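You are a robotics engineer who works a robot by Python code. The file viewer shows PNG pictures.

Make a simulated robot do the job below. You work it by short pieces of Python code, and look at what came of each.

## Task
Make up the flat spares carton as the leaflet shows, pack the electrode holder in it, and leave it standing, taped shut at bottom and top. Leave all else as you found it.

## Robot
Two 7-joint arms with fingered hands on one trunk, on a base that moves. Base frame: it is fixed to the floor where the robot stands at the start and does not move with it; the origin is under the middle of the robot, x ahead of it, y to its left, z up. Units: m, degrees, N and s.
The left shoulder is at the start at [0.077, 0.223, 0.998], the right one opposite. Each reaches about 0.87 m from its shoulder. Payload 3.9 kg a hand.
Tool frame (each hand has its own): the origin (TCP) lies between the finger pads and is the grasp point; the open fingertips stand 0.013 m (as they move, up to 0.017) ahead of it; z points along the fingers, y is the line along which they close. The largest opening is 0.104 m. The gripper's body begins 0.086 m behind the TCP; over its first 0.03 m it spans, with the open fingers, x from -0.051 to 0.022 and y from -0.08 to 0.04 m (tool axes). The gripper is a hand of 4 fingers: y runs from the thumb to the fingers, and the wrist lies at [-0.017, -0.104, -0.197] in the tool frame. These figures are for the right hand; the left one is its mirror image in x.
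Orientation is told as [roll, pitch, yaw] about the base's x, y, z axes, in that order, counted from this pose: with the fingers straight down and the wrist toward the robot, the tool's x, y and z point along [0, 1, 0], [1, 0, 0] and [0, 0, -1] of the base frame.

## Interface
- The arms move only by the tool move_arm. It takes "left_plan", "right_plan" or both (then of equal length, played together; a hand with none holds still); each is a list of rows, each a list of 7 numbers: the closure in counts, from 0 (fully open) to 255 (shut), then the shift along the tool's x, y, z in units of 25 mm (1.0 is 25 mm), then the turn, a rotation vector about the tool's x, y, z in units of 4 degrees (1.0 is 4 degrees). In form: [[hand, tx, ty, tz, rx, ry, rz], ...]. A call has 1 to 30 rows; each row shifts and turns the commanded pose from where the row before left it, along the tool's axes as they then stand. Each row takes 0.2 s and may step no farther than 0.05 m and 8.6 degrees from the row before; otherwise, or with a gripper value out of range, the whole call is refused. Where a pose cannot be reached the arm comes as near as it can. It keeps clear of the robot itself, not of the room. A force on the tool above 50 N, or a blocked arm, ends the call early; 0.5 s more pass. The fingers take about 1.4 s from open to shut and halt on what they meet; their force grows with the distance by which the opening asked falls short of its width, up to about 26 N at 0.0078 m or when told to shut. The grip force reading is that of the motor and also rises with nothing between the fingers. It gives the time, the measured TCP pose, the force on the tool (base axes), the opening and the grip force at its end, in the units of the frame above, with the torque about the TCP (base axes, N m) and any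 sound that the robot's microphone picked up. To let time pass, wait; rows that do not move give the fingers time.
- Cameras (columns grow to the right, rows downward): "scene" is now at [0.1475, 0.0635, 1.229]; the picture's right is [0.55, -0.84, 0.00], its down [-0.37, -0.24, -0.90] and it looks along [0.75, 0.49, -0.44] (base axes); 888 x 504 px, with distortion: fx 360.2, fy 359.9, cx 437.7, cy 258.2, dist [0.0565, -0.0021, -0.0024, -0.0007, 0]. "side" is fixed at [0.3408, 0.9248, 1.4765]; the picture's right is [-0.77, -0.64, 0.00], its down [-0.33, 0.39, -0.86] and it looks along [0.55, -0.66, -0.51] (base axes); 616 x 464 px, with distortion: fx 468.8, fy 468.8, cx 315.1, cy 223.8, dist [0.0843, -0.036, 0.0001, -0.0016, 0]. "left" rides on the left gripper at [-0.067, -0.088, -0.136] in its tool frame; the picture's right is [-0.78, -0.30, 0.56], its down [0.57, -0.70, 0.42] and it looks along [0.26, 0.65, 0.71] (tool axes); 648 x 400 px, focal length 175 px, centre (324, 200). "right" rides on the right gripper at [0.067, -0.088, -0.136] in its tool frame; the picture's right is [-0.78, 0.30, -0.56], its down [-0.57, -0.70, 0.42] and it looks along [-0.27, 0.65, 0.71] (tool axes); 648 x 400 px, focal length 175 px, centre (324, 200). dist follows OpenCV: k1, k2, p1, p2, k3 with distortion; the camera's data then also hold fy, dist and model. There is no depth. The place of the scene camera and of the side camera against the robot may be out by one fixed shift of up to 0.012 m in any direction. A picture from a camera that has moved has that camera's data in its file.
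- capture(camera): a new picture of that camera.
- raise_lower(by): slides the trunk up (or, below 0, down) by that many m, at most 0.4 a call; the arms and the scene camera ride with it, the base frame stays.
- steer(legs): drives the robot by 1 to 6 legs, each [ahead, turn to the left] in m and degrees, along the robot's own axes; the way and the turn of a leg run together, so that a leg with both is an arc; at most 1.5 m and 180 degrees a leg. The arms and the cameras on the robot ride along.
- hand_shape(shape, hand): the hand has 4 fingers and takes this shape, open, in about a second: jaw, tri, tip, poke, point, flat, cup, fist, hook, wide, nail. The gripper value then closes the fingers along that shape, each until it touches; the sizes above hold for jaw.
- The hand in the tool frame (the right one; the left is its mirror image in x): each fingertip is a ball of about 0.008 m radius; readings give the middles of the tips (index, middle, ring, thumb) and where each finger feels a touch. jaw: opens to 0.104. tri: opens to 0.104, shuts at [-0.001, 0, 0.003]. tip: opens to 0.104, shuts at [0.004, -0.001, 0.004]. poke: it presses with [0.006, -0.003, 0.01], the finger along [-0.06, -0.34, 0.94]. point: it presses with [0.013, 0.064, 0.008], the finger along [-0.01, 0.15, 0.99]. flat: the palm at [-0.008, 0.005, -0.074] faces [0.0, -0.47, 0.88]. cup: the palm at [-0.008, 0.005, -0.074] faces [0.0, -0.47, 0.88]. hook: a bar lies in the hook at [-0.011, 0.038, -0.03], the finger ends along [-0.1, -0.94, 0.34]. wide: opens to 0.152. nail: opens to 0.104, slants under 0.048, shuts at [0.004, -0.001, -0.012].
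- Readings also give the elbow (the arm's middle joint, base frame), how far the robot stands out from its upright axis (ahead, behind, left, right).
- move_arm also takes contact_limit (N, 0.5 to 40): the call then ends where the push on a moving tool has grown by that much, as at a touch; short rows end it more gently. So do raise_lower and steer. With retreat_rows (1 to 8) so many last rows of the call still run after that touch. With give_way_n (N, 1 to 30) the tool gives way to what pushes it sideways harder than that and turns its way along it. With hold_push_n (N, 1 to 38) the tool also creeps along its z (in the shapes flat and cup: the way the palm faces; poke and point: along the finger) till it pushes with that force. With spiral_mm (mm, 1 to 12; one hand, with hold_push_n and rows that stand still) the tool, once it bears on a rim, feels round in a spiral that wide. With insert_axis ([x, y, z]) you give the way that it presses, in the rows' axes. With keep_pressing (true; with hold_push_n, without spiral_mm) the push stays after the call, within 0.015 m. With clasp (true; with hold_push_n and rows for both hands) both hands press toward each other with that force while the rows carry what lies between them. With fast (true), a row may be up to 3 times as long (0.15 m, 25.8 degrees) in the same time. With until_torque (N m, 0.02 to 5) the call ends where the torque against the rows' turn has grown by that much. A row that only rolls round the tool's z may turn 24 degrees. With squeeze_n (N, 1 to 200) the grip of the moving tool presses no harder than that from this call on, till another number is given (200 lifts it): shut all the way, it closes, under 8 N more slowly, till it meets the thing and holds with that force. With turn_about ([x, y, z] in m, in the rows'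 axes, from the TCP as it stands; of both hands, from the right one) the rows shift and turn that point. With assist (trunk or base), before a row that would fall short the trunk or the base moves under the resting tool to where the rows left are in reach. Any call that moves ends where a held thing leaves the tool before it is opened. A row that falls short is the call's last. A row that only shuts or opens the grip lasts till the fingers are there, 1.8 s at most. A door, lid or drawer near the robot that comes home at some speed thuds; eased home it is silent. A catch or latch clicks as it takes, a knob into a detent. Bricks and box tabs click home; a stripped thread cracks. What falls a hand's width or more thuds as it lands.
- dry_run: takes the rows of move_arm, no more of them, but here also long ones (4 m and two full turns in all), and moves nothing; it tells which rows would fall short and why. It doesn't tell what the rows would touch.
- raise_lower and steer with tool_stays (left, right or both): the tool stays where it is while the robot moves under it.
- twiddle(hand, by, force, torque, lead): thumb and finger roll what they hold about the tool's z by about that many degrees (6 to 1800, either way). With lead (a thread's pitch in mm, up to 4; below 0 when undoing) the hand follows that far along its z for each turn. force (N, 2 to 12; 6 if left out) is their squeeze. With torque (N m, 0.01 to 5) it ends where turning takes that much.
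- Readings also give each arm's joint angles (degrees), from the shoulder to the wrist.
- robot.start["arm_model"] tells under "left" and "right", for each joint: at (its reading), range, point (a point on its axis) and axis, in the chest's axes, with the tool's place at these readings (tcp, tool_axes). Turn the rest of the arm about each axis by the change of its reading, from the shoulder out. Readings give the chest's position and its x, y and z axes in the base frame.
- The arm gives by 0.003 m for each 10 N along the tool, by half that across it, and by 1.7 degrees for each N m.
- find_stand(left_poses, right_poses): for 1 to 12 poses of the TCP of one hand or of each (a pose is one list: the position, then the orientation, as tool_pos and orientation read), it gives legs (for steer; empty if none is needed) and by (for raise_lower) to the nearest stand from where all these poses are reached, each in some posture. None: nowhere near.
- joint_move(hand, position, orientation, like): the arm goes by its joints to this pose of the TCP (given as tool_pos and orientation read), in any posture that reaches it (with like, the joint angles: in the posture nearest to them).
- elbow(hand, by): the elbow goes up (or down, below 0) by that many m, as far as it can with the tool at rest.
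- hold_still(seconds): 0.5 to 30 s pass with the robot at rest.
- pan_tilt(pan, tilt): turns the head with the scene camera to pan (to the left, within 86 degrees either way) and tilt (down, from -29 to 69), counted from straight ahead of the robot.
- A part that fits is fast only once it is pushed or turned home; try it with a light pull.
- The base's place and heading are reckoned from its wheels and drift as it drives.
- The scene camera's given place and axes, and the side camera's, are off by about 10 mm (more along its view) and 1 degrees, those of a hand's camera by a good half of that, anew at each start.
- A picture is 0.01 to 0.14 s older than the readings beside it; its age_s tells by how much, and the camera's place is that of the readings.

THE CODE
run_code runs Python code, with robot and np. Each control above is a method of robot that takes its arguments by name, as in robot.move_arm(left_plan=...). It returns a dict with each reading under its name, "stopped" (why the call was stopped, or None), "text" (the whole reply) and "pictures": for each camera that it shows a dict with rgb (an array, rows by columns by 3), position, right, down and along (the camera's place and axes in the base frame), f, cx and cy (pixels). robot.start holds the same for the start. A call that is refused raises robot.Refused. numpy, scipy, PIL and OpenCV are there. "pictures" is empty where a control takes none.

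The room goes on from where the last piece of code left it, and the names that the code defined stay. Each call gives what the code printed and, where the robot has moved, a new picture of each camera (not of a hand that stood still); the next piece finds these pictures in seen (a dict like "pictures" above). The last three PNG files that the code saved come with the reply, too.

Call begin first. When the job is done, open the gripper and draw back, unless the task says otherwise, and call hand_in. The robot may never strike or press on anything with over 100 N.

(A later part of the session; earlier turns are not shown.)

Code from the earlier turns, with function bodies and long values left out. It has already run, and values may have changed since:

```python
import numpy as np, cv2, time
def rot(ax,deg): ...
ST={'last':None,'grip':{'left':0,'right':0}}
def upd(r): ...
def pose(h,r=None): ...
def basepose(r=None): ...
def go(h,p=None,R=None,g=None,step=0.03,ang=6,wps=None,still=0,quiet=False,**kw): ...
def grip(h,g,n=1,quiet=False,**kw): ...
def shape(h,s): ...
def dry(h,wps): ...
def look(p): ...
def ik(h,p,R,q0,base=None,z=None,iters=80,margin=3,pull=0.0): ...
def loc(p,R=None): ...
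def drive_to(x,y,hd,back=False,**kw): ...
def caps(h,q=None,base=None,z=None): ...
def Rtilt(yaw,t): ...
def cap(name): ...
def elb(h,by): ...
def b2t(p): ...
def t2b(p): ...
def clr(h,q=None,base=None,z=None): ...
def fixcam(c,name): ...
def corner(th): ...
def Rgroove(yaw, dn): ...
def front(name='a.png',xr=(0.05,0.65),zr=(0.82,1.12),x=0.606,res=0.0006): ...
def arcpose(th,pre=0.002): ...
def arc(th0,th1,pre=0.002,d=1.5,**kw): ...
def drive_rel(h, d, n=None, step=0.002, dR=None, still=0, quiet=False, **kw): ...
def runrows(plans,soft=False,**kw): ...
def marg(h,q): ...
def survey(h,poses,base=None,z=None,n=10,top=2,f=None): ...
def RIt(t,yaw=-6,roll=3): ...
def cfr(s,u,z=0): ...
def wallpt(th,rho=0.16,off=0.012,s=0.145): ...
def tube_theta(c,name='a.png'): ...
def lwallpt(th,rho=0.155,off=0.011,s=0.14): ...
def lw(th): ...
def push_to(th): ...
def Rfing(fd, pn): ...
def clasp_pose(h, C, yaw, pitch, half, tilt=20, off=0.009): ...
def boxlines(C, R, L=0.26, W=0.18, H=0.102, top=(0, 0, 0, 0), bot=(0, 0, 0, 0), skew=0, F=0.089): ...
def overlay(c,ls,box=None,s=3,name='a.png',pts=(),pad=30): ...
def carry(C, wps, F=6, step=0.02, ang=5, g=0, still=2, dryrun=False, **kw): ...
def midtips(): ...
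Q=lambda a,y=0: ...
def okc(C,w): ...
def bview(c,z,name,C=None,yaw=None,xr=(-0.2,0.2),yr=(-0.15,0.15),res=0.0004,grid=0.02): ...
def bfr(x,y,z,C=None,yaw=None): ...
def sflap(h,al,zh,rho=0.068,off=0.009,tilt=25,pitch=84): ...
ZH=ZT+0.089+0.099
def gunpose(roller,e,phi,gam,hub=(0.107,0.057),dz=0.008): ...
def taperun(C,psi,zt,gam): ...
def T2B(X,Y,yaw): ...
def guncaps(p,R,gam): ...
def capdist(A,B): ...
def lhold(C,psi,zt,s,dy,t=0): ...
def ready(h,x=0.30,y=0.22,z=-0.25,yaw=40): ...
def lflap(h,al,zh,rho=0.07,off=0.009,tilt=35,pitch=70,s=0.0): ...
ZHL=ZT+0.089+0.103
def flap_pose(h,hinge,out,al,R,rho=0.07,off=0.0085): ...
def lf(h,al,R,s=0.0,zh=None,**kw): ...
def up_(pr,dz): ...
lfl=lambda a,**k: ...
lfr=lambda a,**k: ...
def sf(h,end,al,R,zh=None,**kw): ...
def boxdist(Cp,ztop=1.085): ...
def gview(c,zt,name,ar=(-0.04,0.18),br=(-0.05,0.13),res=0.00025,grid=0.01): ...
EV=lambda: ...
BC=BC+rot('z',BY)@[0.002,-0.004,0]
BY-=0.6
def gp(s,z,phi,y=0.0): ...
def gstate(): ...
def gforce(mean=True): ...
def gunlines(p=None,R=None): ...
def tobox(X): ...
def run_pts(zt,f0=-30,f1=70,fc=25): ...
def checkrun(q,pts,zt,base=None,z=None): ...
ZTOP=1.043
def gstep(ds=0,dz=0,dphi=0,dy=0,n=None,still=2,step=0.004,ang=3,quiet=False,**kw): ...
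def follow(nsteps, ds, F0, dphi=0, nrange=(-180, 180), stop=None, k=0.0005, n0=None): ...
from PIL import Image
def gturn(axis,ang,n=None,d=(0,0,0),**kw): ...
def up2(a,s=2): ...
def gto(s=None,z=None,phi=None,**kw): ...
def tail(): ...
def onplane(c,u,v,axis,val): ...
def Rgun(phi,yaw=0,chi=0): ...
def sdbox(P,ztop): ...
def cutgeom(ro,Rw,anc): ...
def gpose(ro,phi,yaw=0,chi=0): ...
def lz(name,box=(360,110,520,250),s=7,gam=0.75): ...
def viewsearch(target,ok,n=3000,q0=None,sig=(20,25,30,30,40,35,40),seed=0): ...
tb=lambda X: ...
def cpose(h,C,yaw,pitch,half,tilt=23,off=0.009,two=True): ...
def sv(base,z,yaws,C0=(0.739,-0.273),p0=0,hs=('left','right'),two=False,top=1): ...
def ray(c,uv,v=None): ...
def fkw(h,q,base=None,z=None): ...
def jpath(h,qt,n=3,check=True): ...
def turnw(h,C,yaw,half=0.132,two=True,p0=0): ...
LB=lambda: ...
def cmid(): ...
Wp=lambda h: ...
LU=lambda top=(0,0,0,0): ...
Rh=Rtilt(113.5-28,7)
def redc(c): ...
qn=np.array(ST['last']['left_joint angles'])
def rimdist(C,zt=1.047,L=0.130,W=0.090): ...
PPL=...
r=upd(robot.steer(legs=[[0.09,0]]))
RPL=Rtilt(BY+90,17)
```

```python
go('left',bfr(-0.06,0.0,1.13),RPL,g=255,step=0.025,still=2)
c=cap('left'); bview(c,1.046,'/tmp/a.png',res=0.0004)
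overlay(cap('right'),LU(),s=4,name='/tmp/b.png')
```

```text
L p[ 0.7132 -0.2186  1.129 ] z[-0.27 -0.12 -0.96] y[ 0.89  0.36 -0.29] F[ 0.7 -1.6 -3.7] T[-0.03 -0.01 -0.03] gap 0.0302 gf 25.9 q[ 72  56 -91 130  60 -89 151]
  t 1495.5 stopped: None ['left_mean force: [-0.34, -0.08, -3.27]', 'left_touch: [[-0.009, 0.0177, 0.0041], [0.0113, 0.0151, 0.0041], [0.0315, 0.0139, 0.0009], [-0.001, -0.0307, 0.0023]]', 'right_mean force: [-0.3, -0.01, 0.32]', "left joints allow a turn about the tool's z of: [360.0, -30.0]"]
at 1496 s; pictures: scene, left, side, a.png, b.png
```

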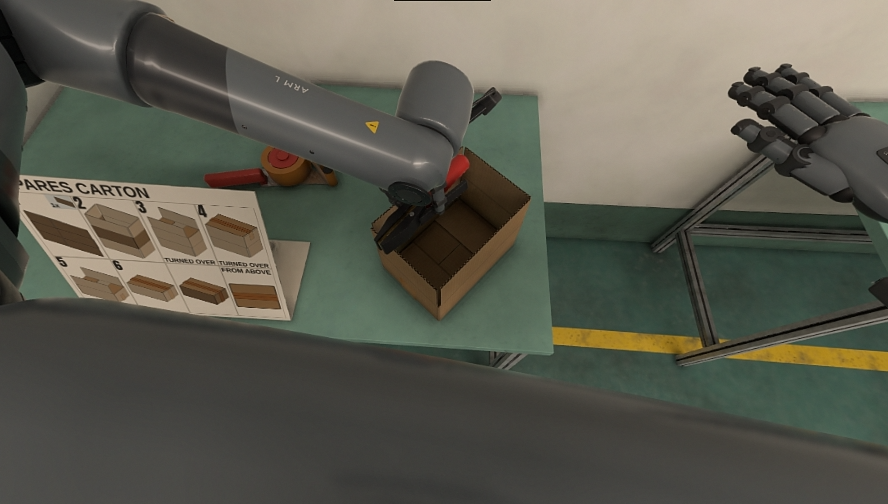

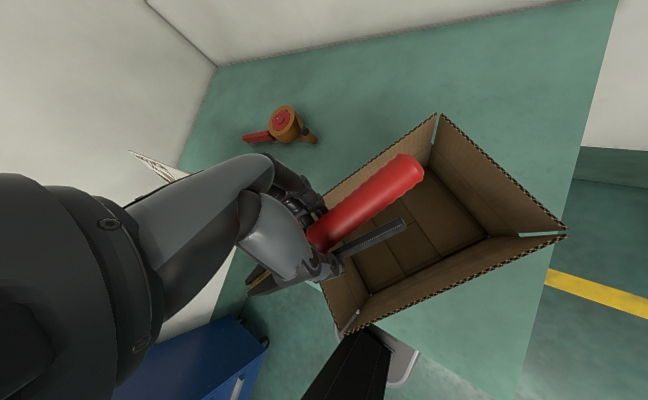

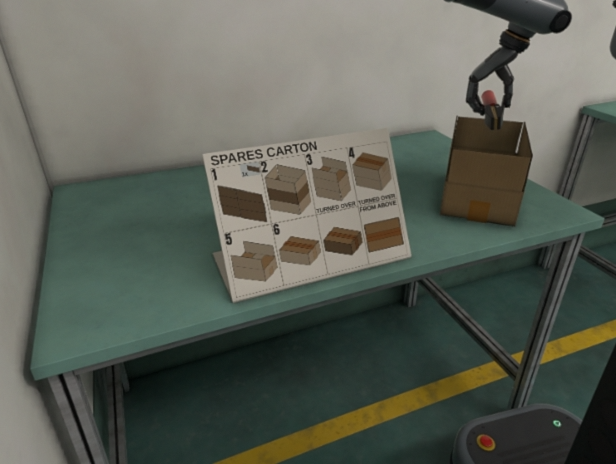

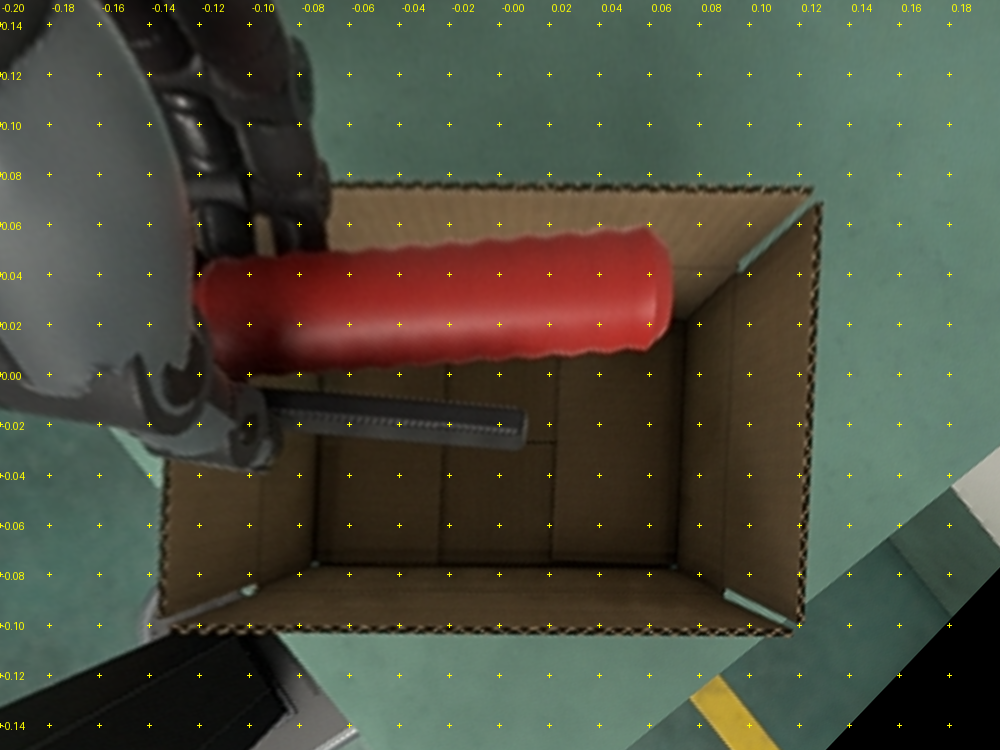

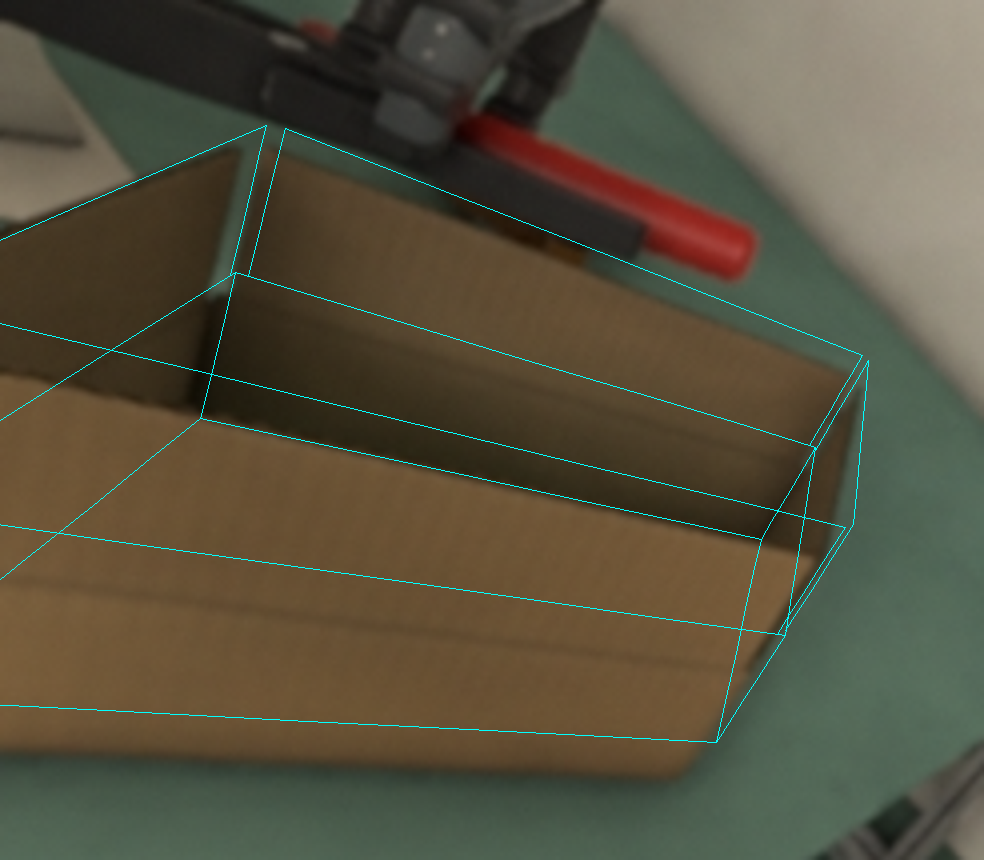

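```python
BC=bfr(-0.004,-0.014,BC[2] if len(BC)>2 else 0)[:len(BC)]; BY=BY-0.4; Rb_=rot('z',BY); O_=np.array([BC[0],BC[1],0]); print(BC,BY)
RPL=Rtilt(BY+90-2.5,17)
go('left',bfr(0,0.0,1.09),RPL,g=255,step=0.02,still=1,quiet=True)
go('left',bfr(0,0.0,1.0),RPL,g=255,step=0.01,contact_limit=3,still=1); print(tobox(pose('left')[0]),rimdist(caps('left')))
go('left',bfr(0,0.0,0.93),RPL,g=255,step=0.01,contact_limit=3,still=2); print(tobox(pose('left')[0]),rimdist(caps('left')),tobox(caps('left')['fore'][1]))
p=cap('side'); Image.fromarray(p['rgb'][50:240,410:600]).resize((950,950),Image.LANCZOS).save('/tmp/side_z.png')
```

```text
[ 0.7235 -0.2748  0.991 ] -68.2
L p[ 0.7259 -0.2737  0.9994] z[-0.28 -0.1  -0.96] y[ 0.9   0.31 -0.29] F[ 1.  -0.3 -3.6] T[ 0.01 -0.02 -0.05] gap 0.0302 gf 26.2 q[ 64  38 -99 103  50 -78 146]
  t 1501.3 stopped: None ['left_touch: [[-0.0092, 0.0171, 0.005], [0.0112, 0.0151, 0.0037], [0.031, 0.0149, 0.0016], [-0.0012, -0.0301, 0.0018]]', "left joints allow a turn about the tool's z of: [360.0, -60.0]"]
[-0.     0.003  0.999] (0.008, 'palm')
L p[ 0.7238 -0.2751  0.9307] z[-0.27 -0.1  -0.96] y[ 0.9   0.32 -0.29] F[ 0.1  0.2 -2.8] T[-0.02  0.02 -0.02] gap 0.0302 gf 26.0 q[  59   30 -102   91   46  -72  146]
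  t 1505.0 stopped: None ['left_mean force: [-0.16, -0.34, -3.35]', 'left_touch: [[-0.0084, 0.0164, 0.0046], [0.0105, 0.0149, 0.0042], [0.0311, 0.0151, 0.0002], [-0.0016, -0.0298, 0.0021]]', 'right_mean force: [0.11, 0.01, -0.2]', "left joints allow a turn about the tool's z of: [180.0, -90.0]"]
[0.    0.    0.931] (0.002, 'palm') [-0.069 -0.077  1.137]
at 1505 s; pictures: scene, left, side, side_z.png
```

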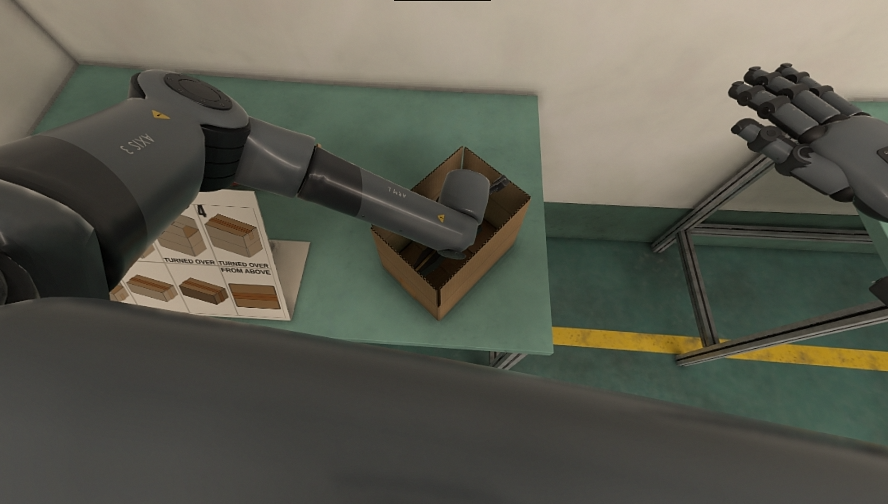

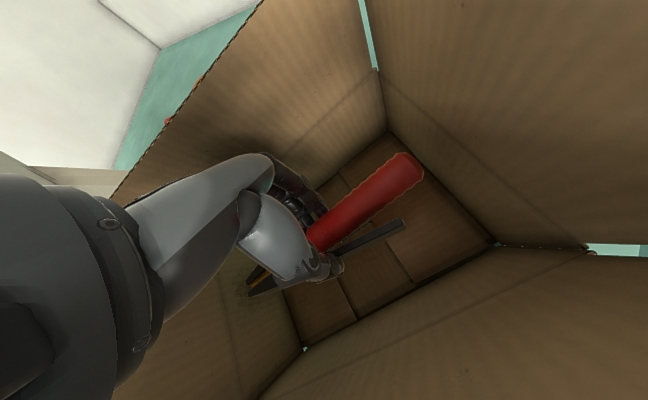

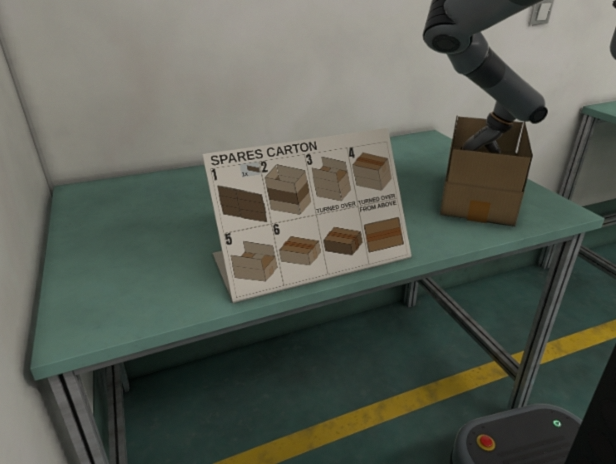

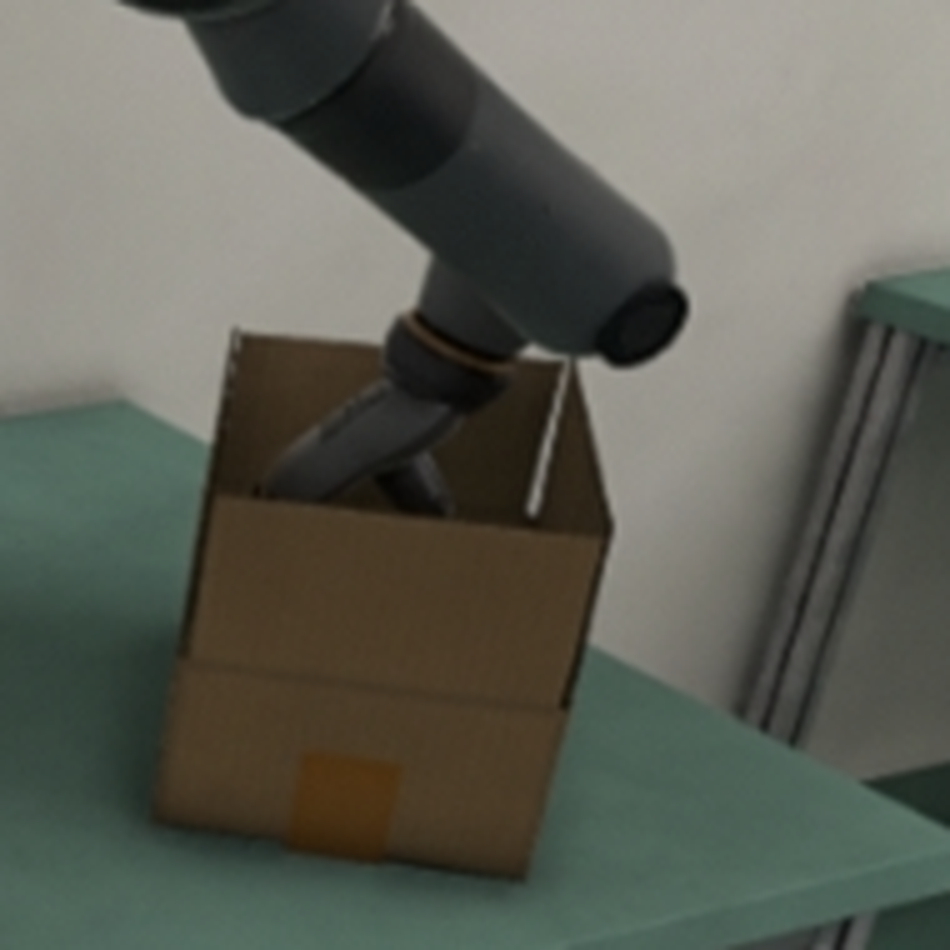

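```python
RPL=Rtilt(BY+90-2.5,21)
go('left',bfr(0,-0.002,0.905),RPL,g=255,step=0.006,contact_limit=2.5,still=2); print(tobox(pose('left')[0]),rimdist({k:v for k,v in caps('left').items() if k!='palm'}),tobox(caps('left')['fore'][1]))
p=cap('side'); Image.fromarray(p['rgb'][50:240,410:600]).resize((950,950),Image.LANCZOS).save('/tmp/side_z.png')
p=cap('right'); Image.fromarray(p['rgb'][20:300,0:260]).resize((910,980),Image.LANCZOS).save('/tmp/r_z.png')
```

```text
L p[ 0.7192 -0.2757  0.9045] z[-0.34 -0.12 -0.93] y[ 0.88  0.31 -0.36] F[ 0.5  0.1 -3.1] T[-0.02 -0.04  0.  ] gap 0.0302 gf 26.7 q[  57   29 -102   86   48  -66  143]
  t 1507.0 stopped: None ['left_mean force: [0.42, -0.08, -3.53]', 'left_touch: [[-0.0091, 0.0173, 0.0041], [0.0117, 0.0156, 0.004], [0.0315, 0.0158, 0.0011], [-0.0011, -0.0301, 0.0017]]', 'right_mean force: [0.18, 0.04, -0.02]', "left joints allow a turn about the tool's z of: [150.0, -70.0]"]
[-0.001 -0.004  0.904] (0.024, 'cam') [-0.067 -0.067  1.117]
at 1507 s; pictures: scene, left, side, side_z.png, r_z.png
```

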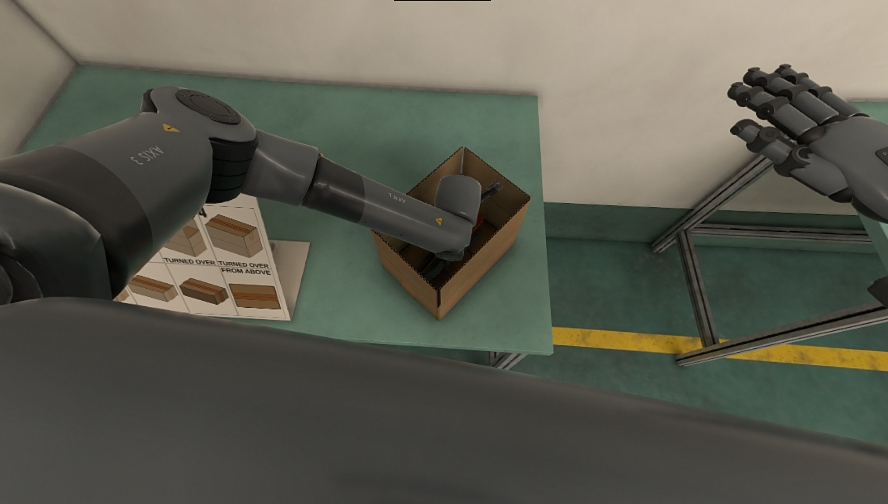

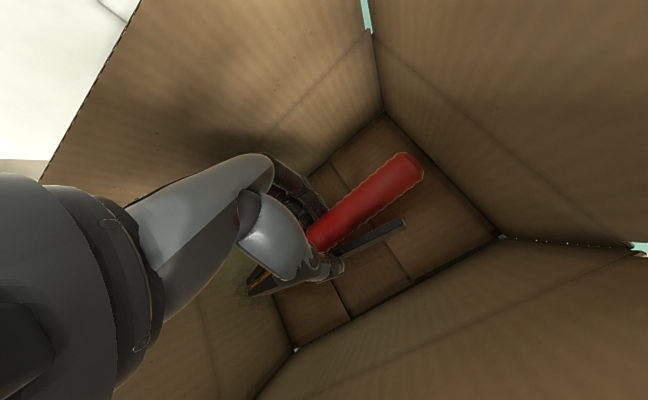

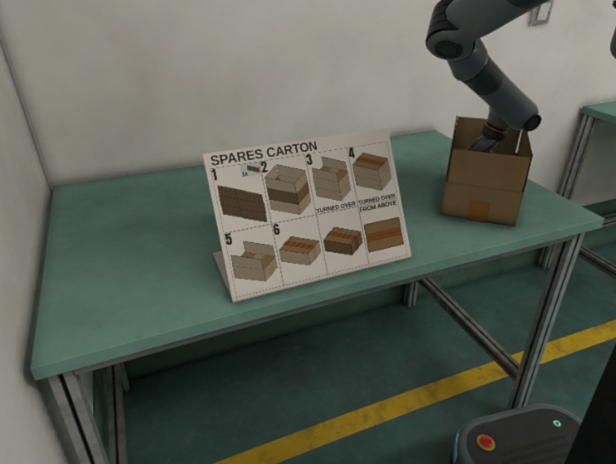

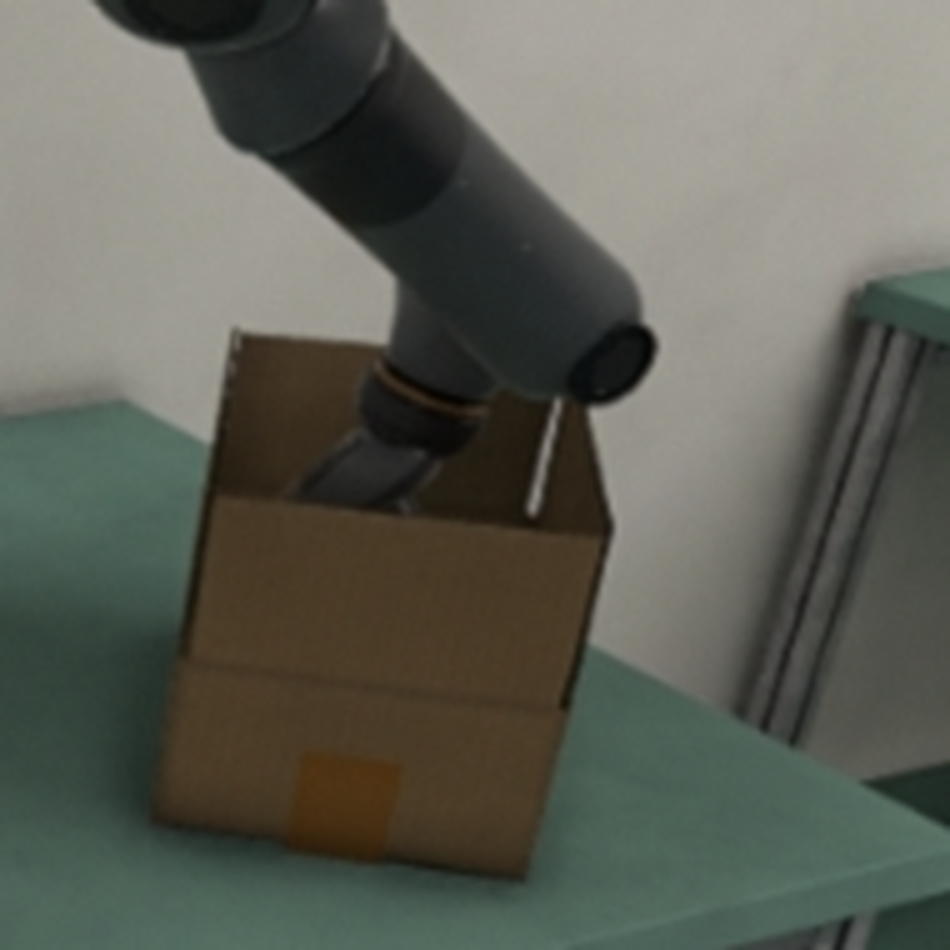

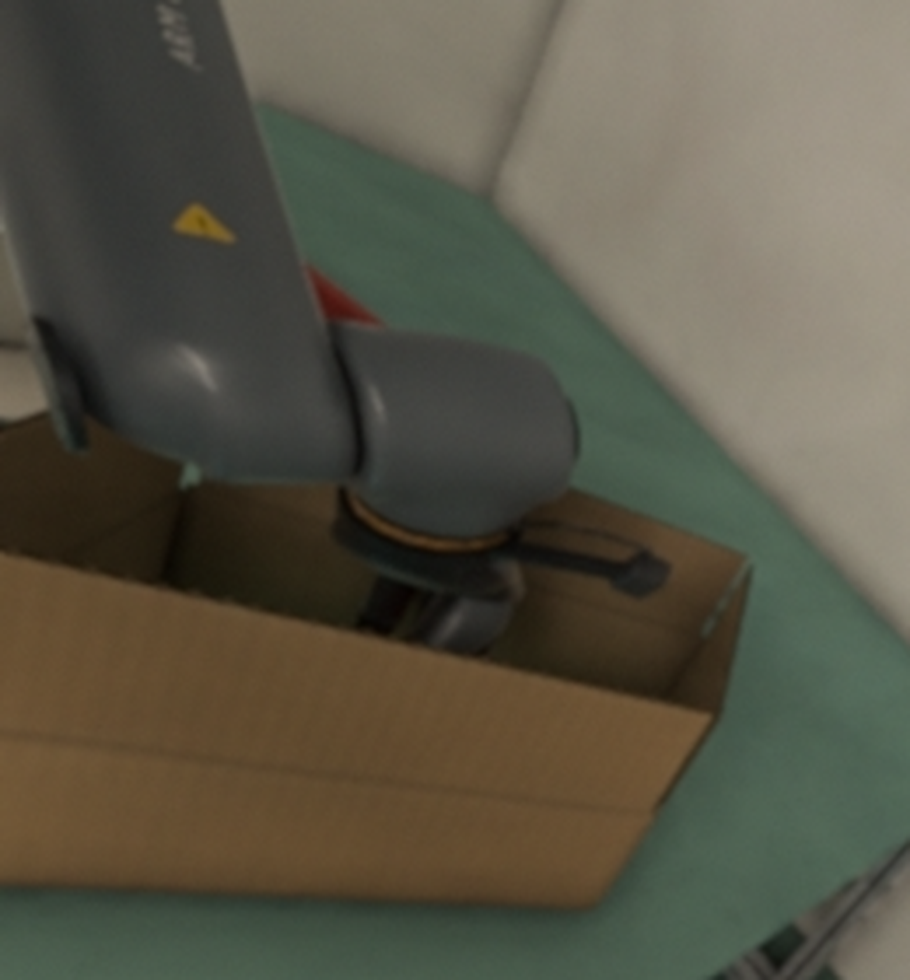

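```python
go('left',bfr(0,-0.003,0.874),RPL,g=255,step=0.003,contact_limit=2.5,still=0); r=upd(robot.hold_still(seconds=0.6)); print(tobox(pose('left')[0]),r['left_mean force'],r['left_torque'],r['left_touch'])
p=cap('right'); Image.fromarray(p['rgb'][20:300,0:260]).resize((910,980),Image.LANCZOS).save('/tmp/r_z.png')
```

```text
L p[ 0.7227 -0.2775  0.8813] z[-0.34 -0.12 -0.93] y[ 0.88  0.31 -0.36] F[-0.3 -0.9 -2.1] T[ 0.1  -0.01  0.01] gap 0.0302 gf 26.1 q[  55   26 -103   79   47  -64  141]
  t 1509.7 stopped: stopped in row 11 (left hand): the force on the tool changed by as much as was asked; the commanded pose now lies on the row's line, as far along as the tool got ['left_touch: [[-0.0085, 0.0171, 0.0041], [0.0112, 0.0152, 0.0044], [0.0308, 0.0138, 0.0008], [-0.0014, -0.0295, 0.0022]]', "left joints allow a turn about the tool's z of: [140.0, -60.0]", "stopped in row 11 (left hand): the force on the tool changed by as much as was asked; the commanded pose now lies on the row's line, as far along as the tool got"]
[ 0.002 -0.002  0.881] [0.02, -0.01, -2.04] [0.11, 0.03, 0.03] [[-0.0093, 0.0158, 0.0039], [0.0105, 0.0152, 0.0037], [0.0315, 0.0144, 0.0007], [-0.0005, -0.0303, 0.0021]]
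at 1510 s; pictures: scene, left, side, r_z.png
```

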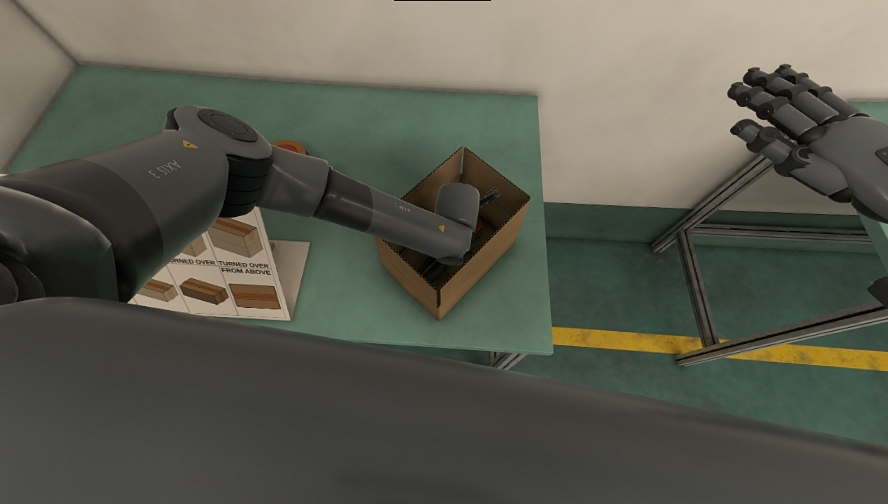

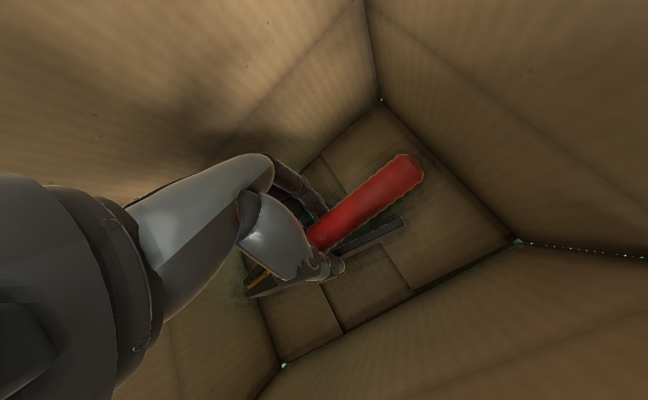

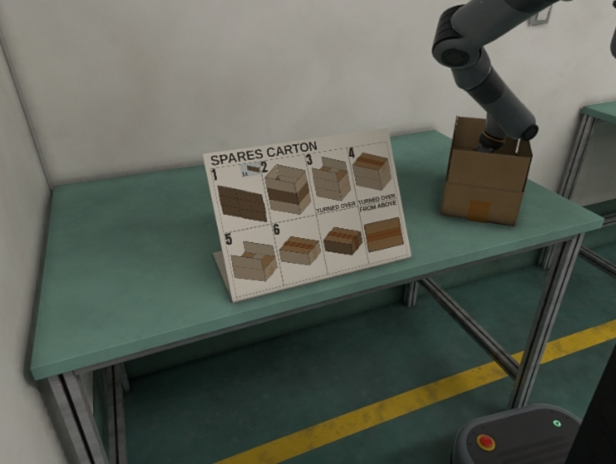

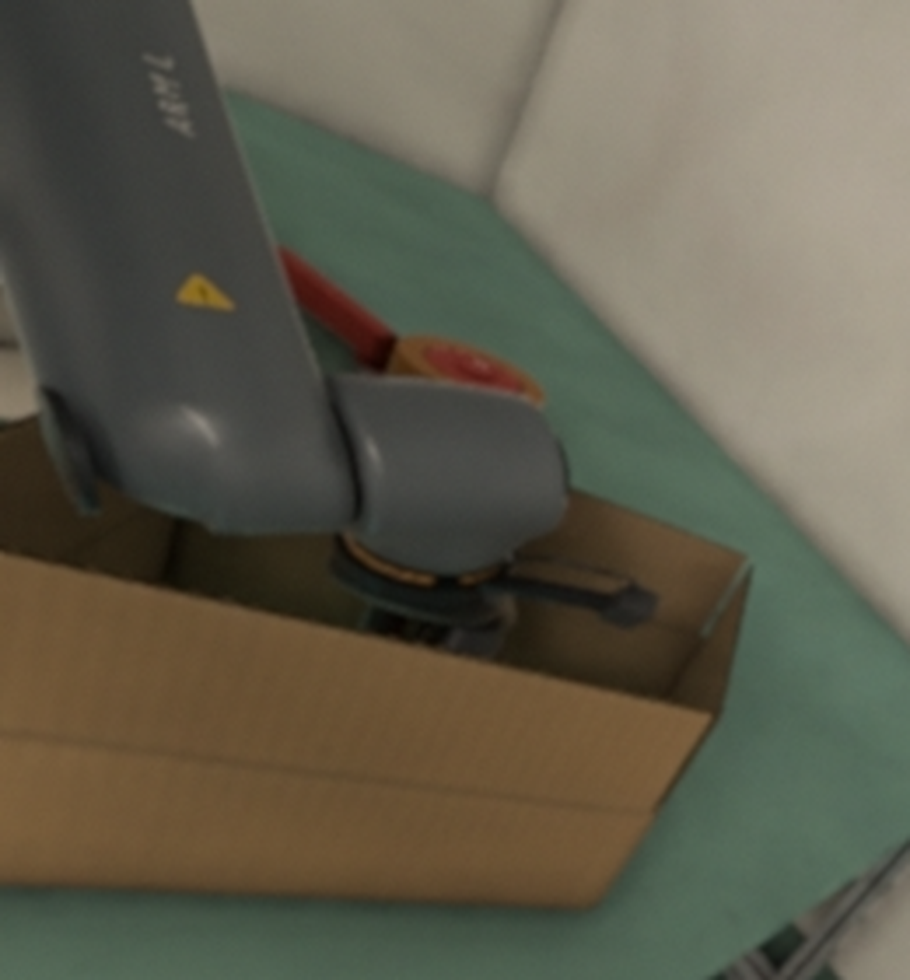

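```python
r=upd(robot.move_arm(left_plan=[[255]+[float(x) for x in pose('left')[1].T@np.array([0,0,-0.0015])/0.025]+[0,0,0]]*2+[[255,0,0,0,0,0,0]]*3)); print(r['left_mean force'],r['left_torque'],tobox(r['left_tool_pos']))
r=grip('left',110,n=3); print(r.get('left_touch'))
go('left',bfr(0,-0.006,0.95),RPL,g=110,step=0.008,contact_limit=4,still=1)
go('left',bfr(-0.01,-0.006,1.10),RPL,g=110,step=0.015,still=2,quiet=True)
go('left',bfr(-0.07,0.04,1.13),RPL,g=0,step=0.02,still=2,quiet=True)
c=cap('left'); bview(c,0.872,'/tmp/a.png',res=0.0004); bview(c,1.046,'/tmp/b.png',res=0.0004)
```

```text
[0.02, -0.33, 2.66] [0.09, -0.04, -0.02] [ 0.003 -0.002  0.881]
L p[ 0.7229 -0.279   0.8817] z[-0.34 -0.12 -0.93] y[ 0.88  0.31 -0.36] F[-0.1 -0.3 -0.5] T[0.01 0.03 0.  ] gap 0.0609 gf 0.0 q[  55   26 -103   79   47  -64  141]
  t 1514.3 stopped: None ['left_mean force: [-0.02, 0.23, -0.25]', 'right_mean force: [-0.09, 0.04, 0.13]', "left joints allow a turn about the tool's z of: [140.0, -60.0]"]
None
L p[ 0.7176 -0.276   0.9449] z[-0.34 -0.12 -0.93] y[ 0.88  0.3  -0.36] F[ 0.2 -0.4  0.1] T[-0.01 -0.03  0.02] gap 0.0609 gf 0.0 q[  59   33 -100   94   48  -71  143]
  t 1517.5 stopped: None ["left joints allow a turn about the tool's z of: [180.0, -70.0]"]
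at 1522 s; pictures: scene, left, side, a.png, b.png
```

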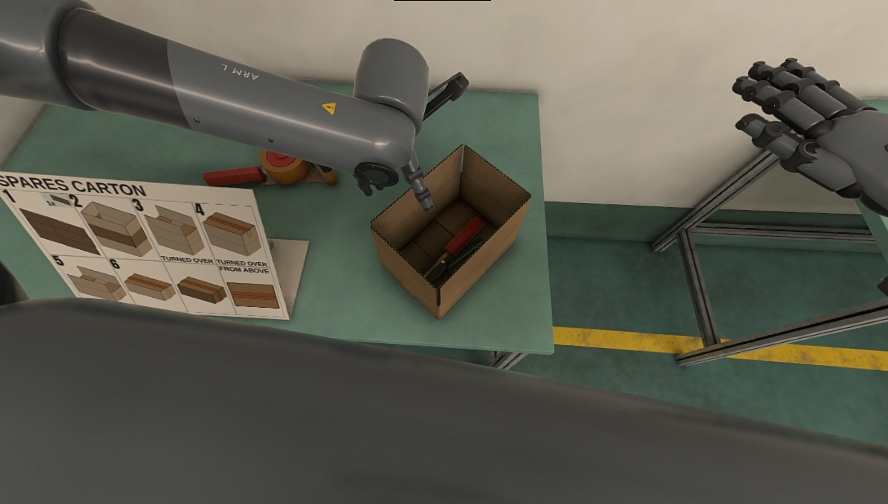

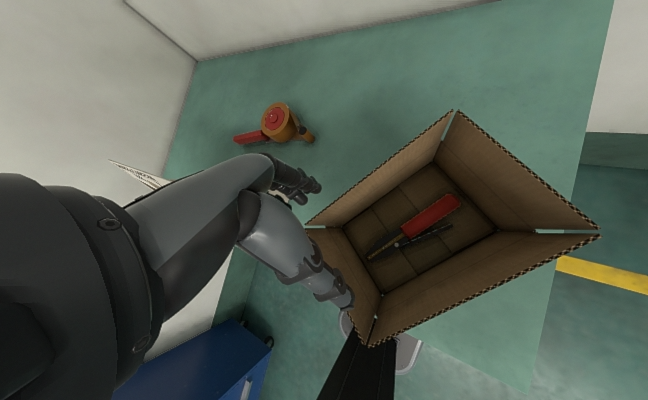

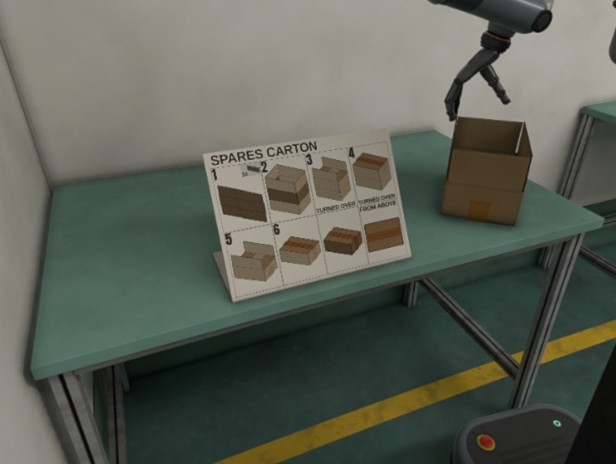

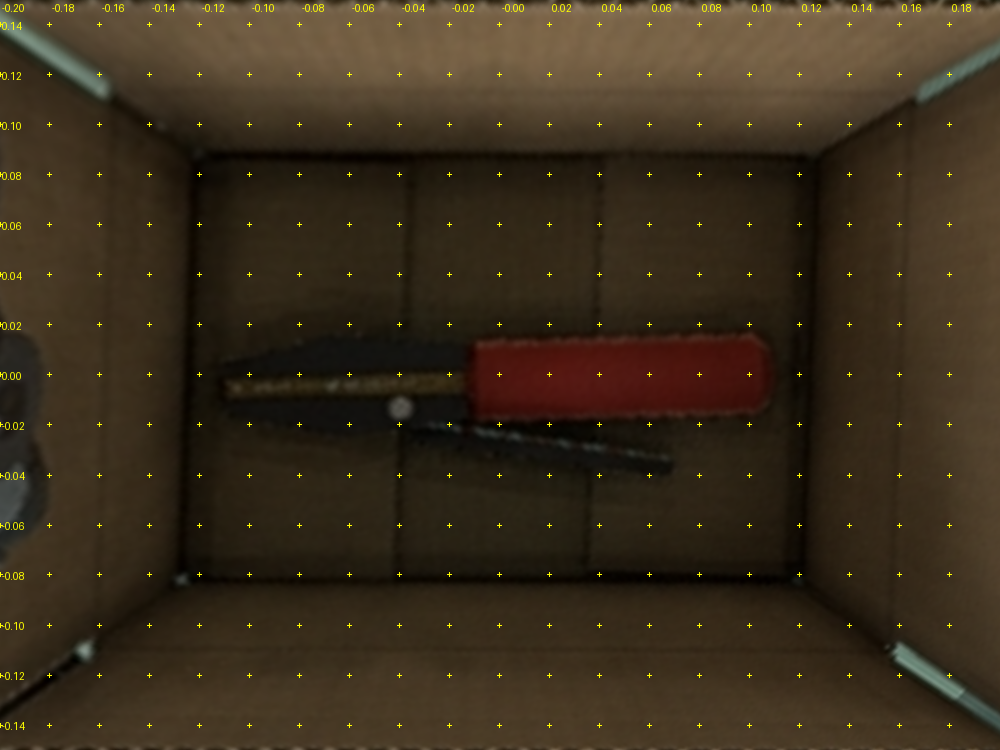

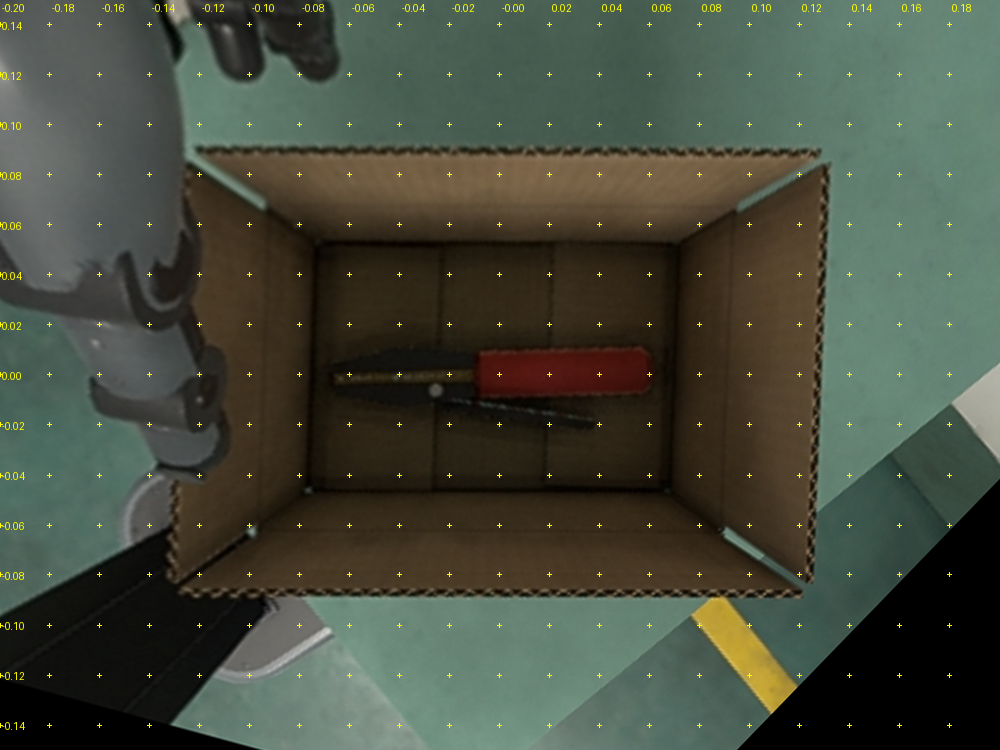

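```python
print(ZH,ZHL,ZTOP)
HD=basepose()[2]
go('left',loc([0.52,0.22,-0.22]),Rtilt(HD+10,-5),g=0,quiet=True)
shape('left','flat')
r=upd(robot.steer(legs=[[-0.15,0]]))
S0_=bfr(0,-0.90,0); S1_=bfr(0,-0.62,0); print(S0_,S1_)
drive_to(S0_[0],S0_[1],BY+90,back=True)
upd(robot.pan_tilt(pan=0,tilt=55))
print(np.round(ST['last']['left_joint angles']),np.round(ST['last']['right_joint angles']))
```

```text
1.039 1.043 1.043
[-0.1121 -0.609   0.    ] [ 0.1479 -0.505   0.    ]
[[0, 101.66332600413233], [-0.7181776534146348, 0], [0, -44.46332600413234]] [-0.0968 -0.6164 21.9   ] None []
[ 73.  90. -91. 140.  35. -65.  96.] [-49.  72.  29. 142.  78. -18.  -7.]
at 1539 s; pictures: scene, right, left, side
```

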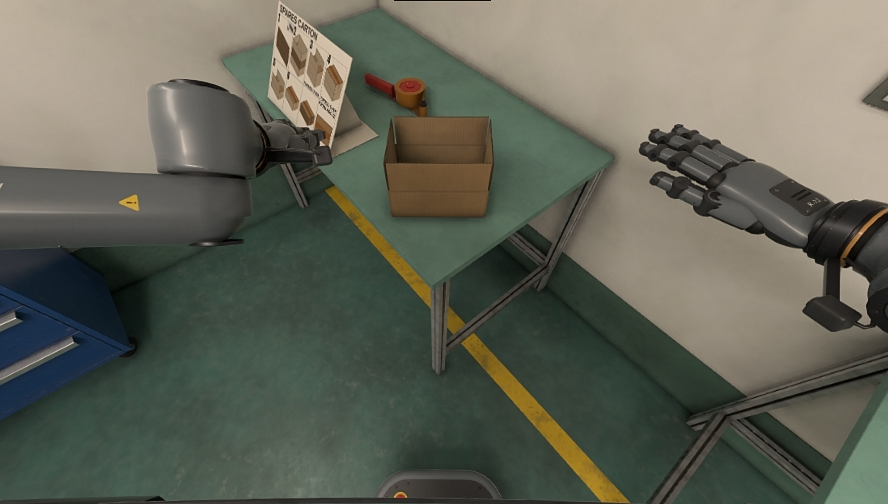

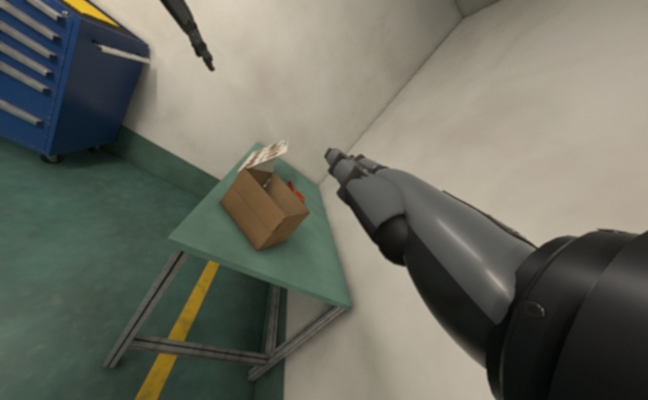

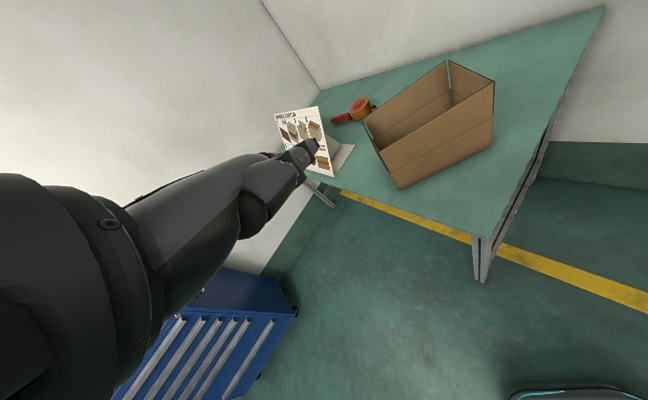

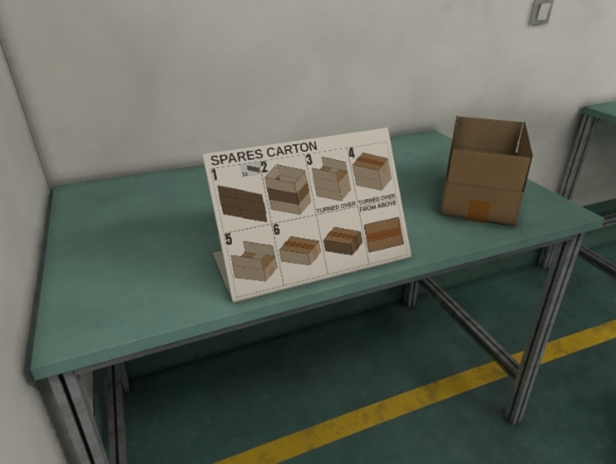

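```python
b=basepose(); HD=b[2]; Cf=np.array([b[0]+0.62*np.cos(np.radians(HD)),b[1]+0.62*np.sin(np.radians(HD)),1.14])
Wl=[clasp_pose('left',Cf,HD,80,0.17,25)]; Wr=[clasp_pose('right',Cf+[0,0,0.0],HD,45,0.17,25),clasp_pose('right',Cf,HD,80,0.17,25)]
print(dry('left',Wl)[:150]); print(dry('right',Wr)[:150])
go('right',wps=Wr,g=0,step=0.04,ang=8); go('left',wps=Wl,g=0,step=0.04,ang=8)
r=upd(robot.steer(legs=[[0.28,0]])); print(basepose(),r['stopped'])
LU=lambda top=(0,0,0,0):boxlines([BC[0],BC[1],0.851+0.052],rot('z',BY),L=0.262,W=0.180,H=0.104,top=top,bot=None,skew=2.3)
overlay(cap('left'),LU(),s=5,name='/tmp/a.png'); overlay(cap('right'),LU(),s=5,name='/tmp/b.png')
```

```text
every row is in reach
left fingertips at the last pose, as now bent (base frame): [[0.434, -0.207, 1.157], [0.411, -0.217, 1.14], [0.383, -0.224, 1.14
every row is in reach
right fingertips at the last pose, as now bent (base frame): [[0.571, -0.546, 1.156], [0.547, -0.551, 1.14], [0.522, -0.567, 1.1
R p[ 0.5295 -0.5301  1.245 ] z[-0.36  0.93 -0.05] y[ 0.18  0.01 -0.98] F[ 0.8  0.3 -0.1] T[0.01 0.01 0.  ] gap 0.096 gf 0.1 q[ 36  57 -29  91 109 -70 108]
  t 1544.1 stopped: None ["right joints allow a turn about the tool's z of: [60.0, -160.0]"]
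L p[ 0.4159 -0.2444  1.2466] z[ 0.38 -0.92 -0.05] y[ 0.14  0.11 -0.98] F[-0.3  0.  -0.2] T[0. 0. 0.] gap 0.0001 gf 0.2 q[ 65  72 -71  90 139 -53  95]
  t 1547.5 stopped: None ["left joints allow a turn about the tool's z of: [160.0, -70.0]"]
[ 0.1658 -0.5082 21.5   ] None
at 1549 s; pictures: scene, right, left, side, a.png, b.png
```

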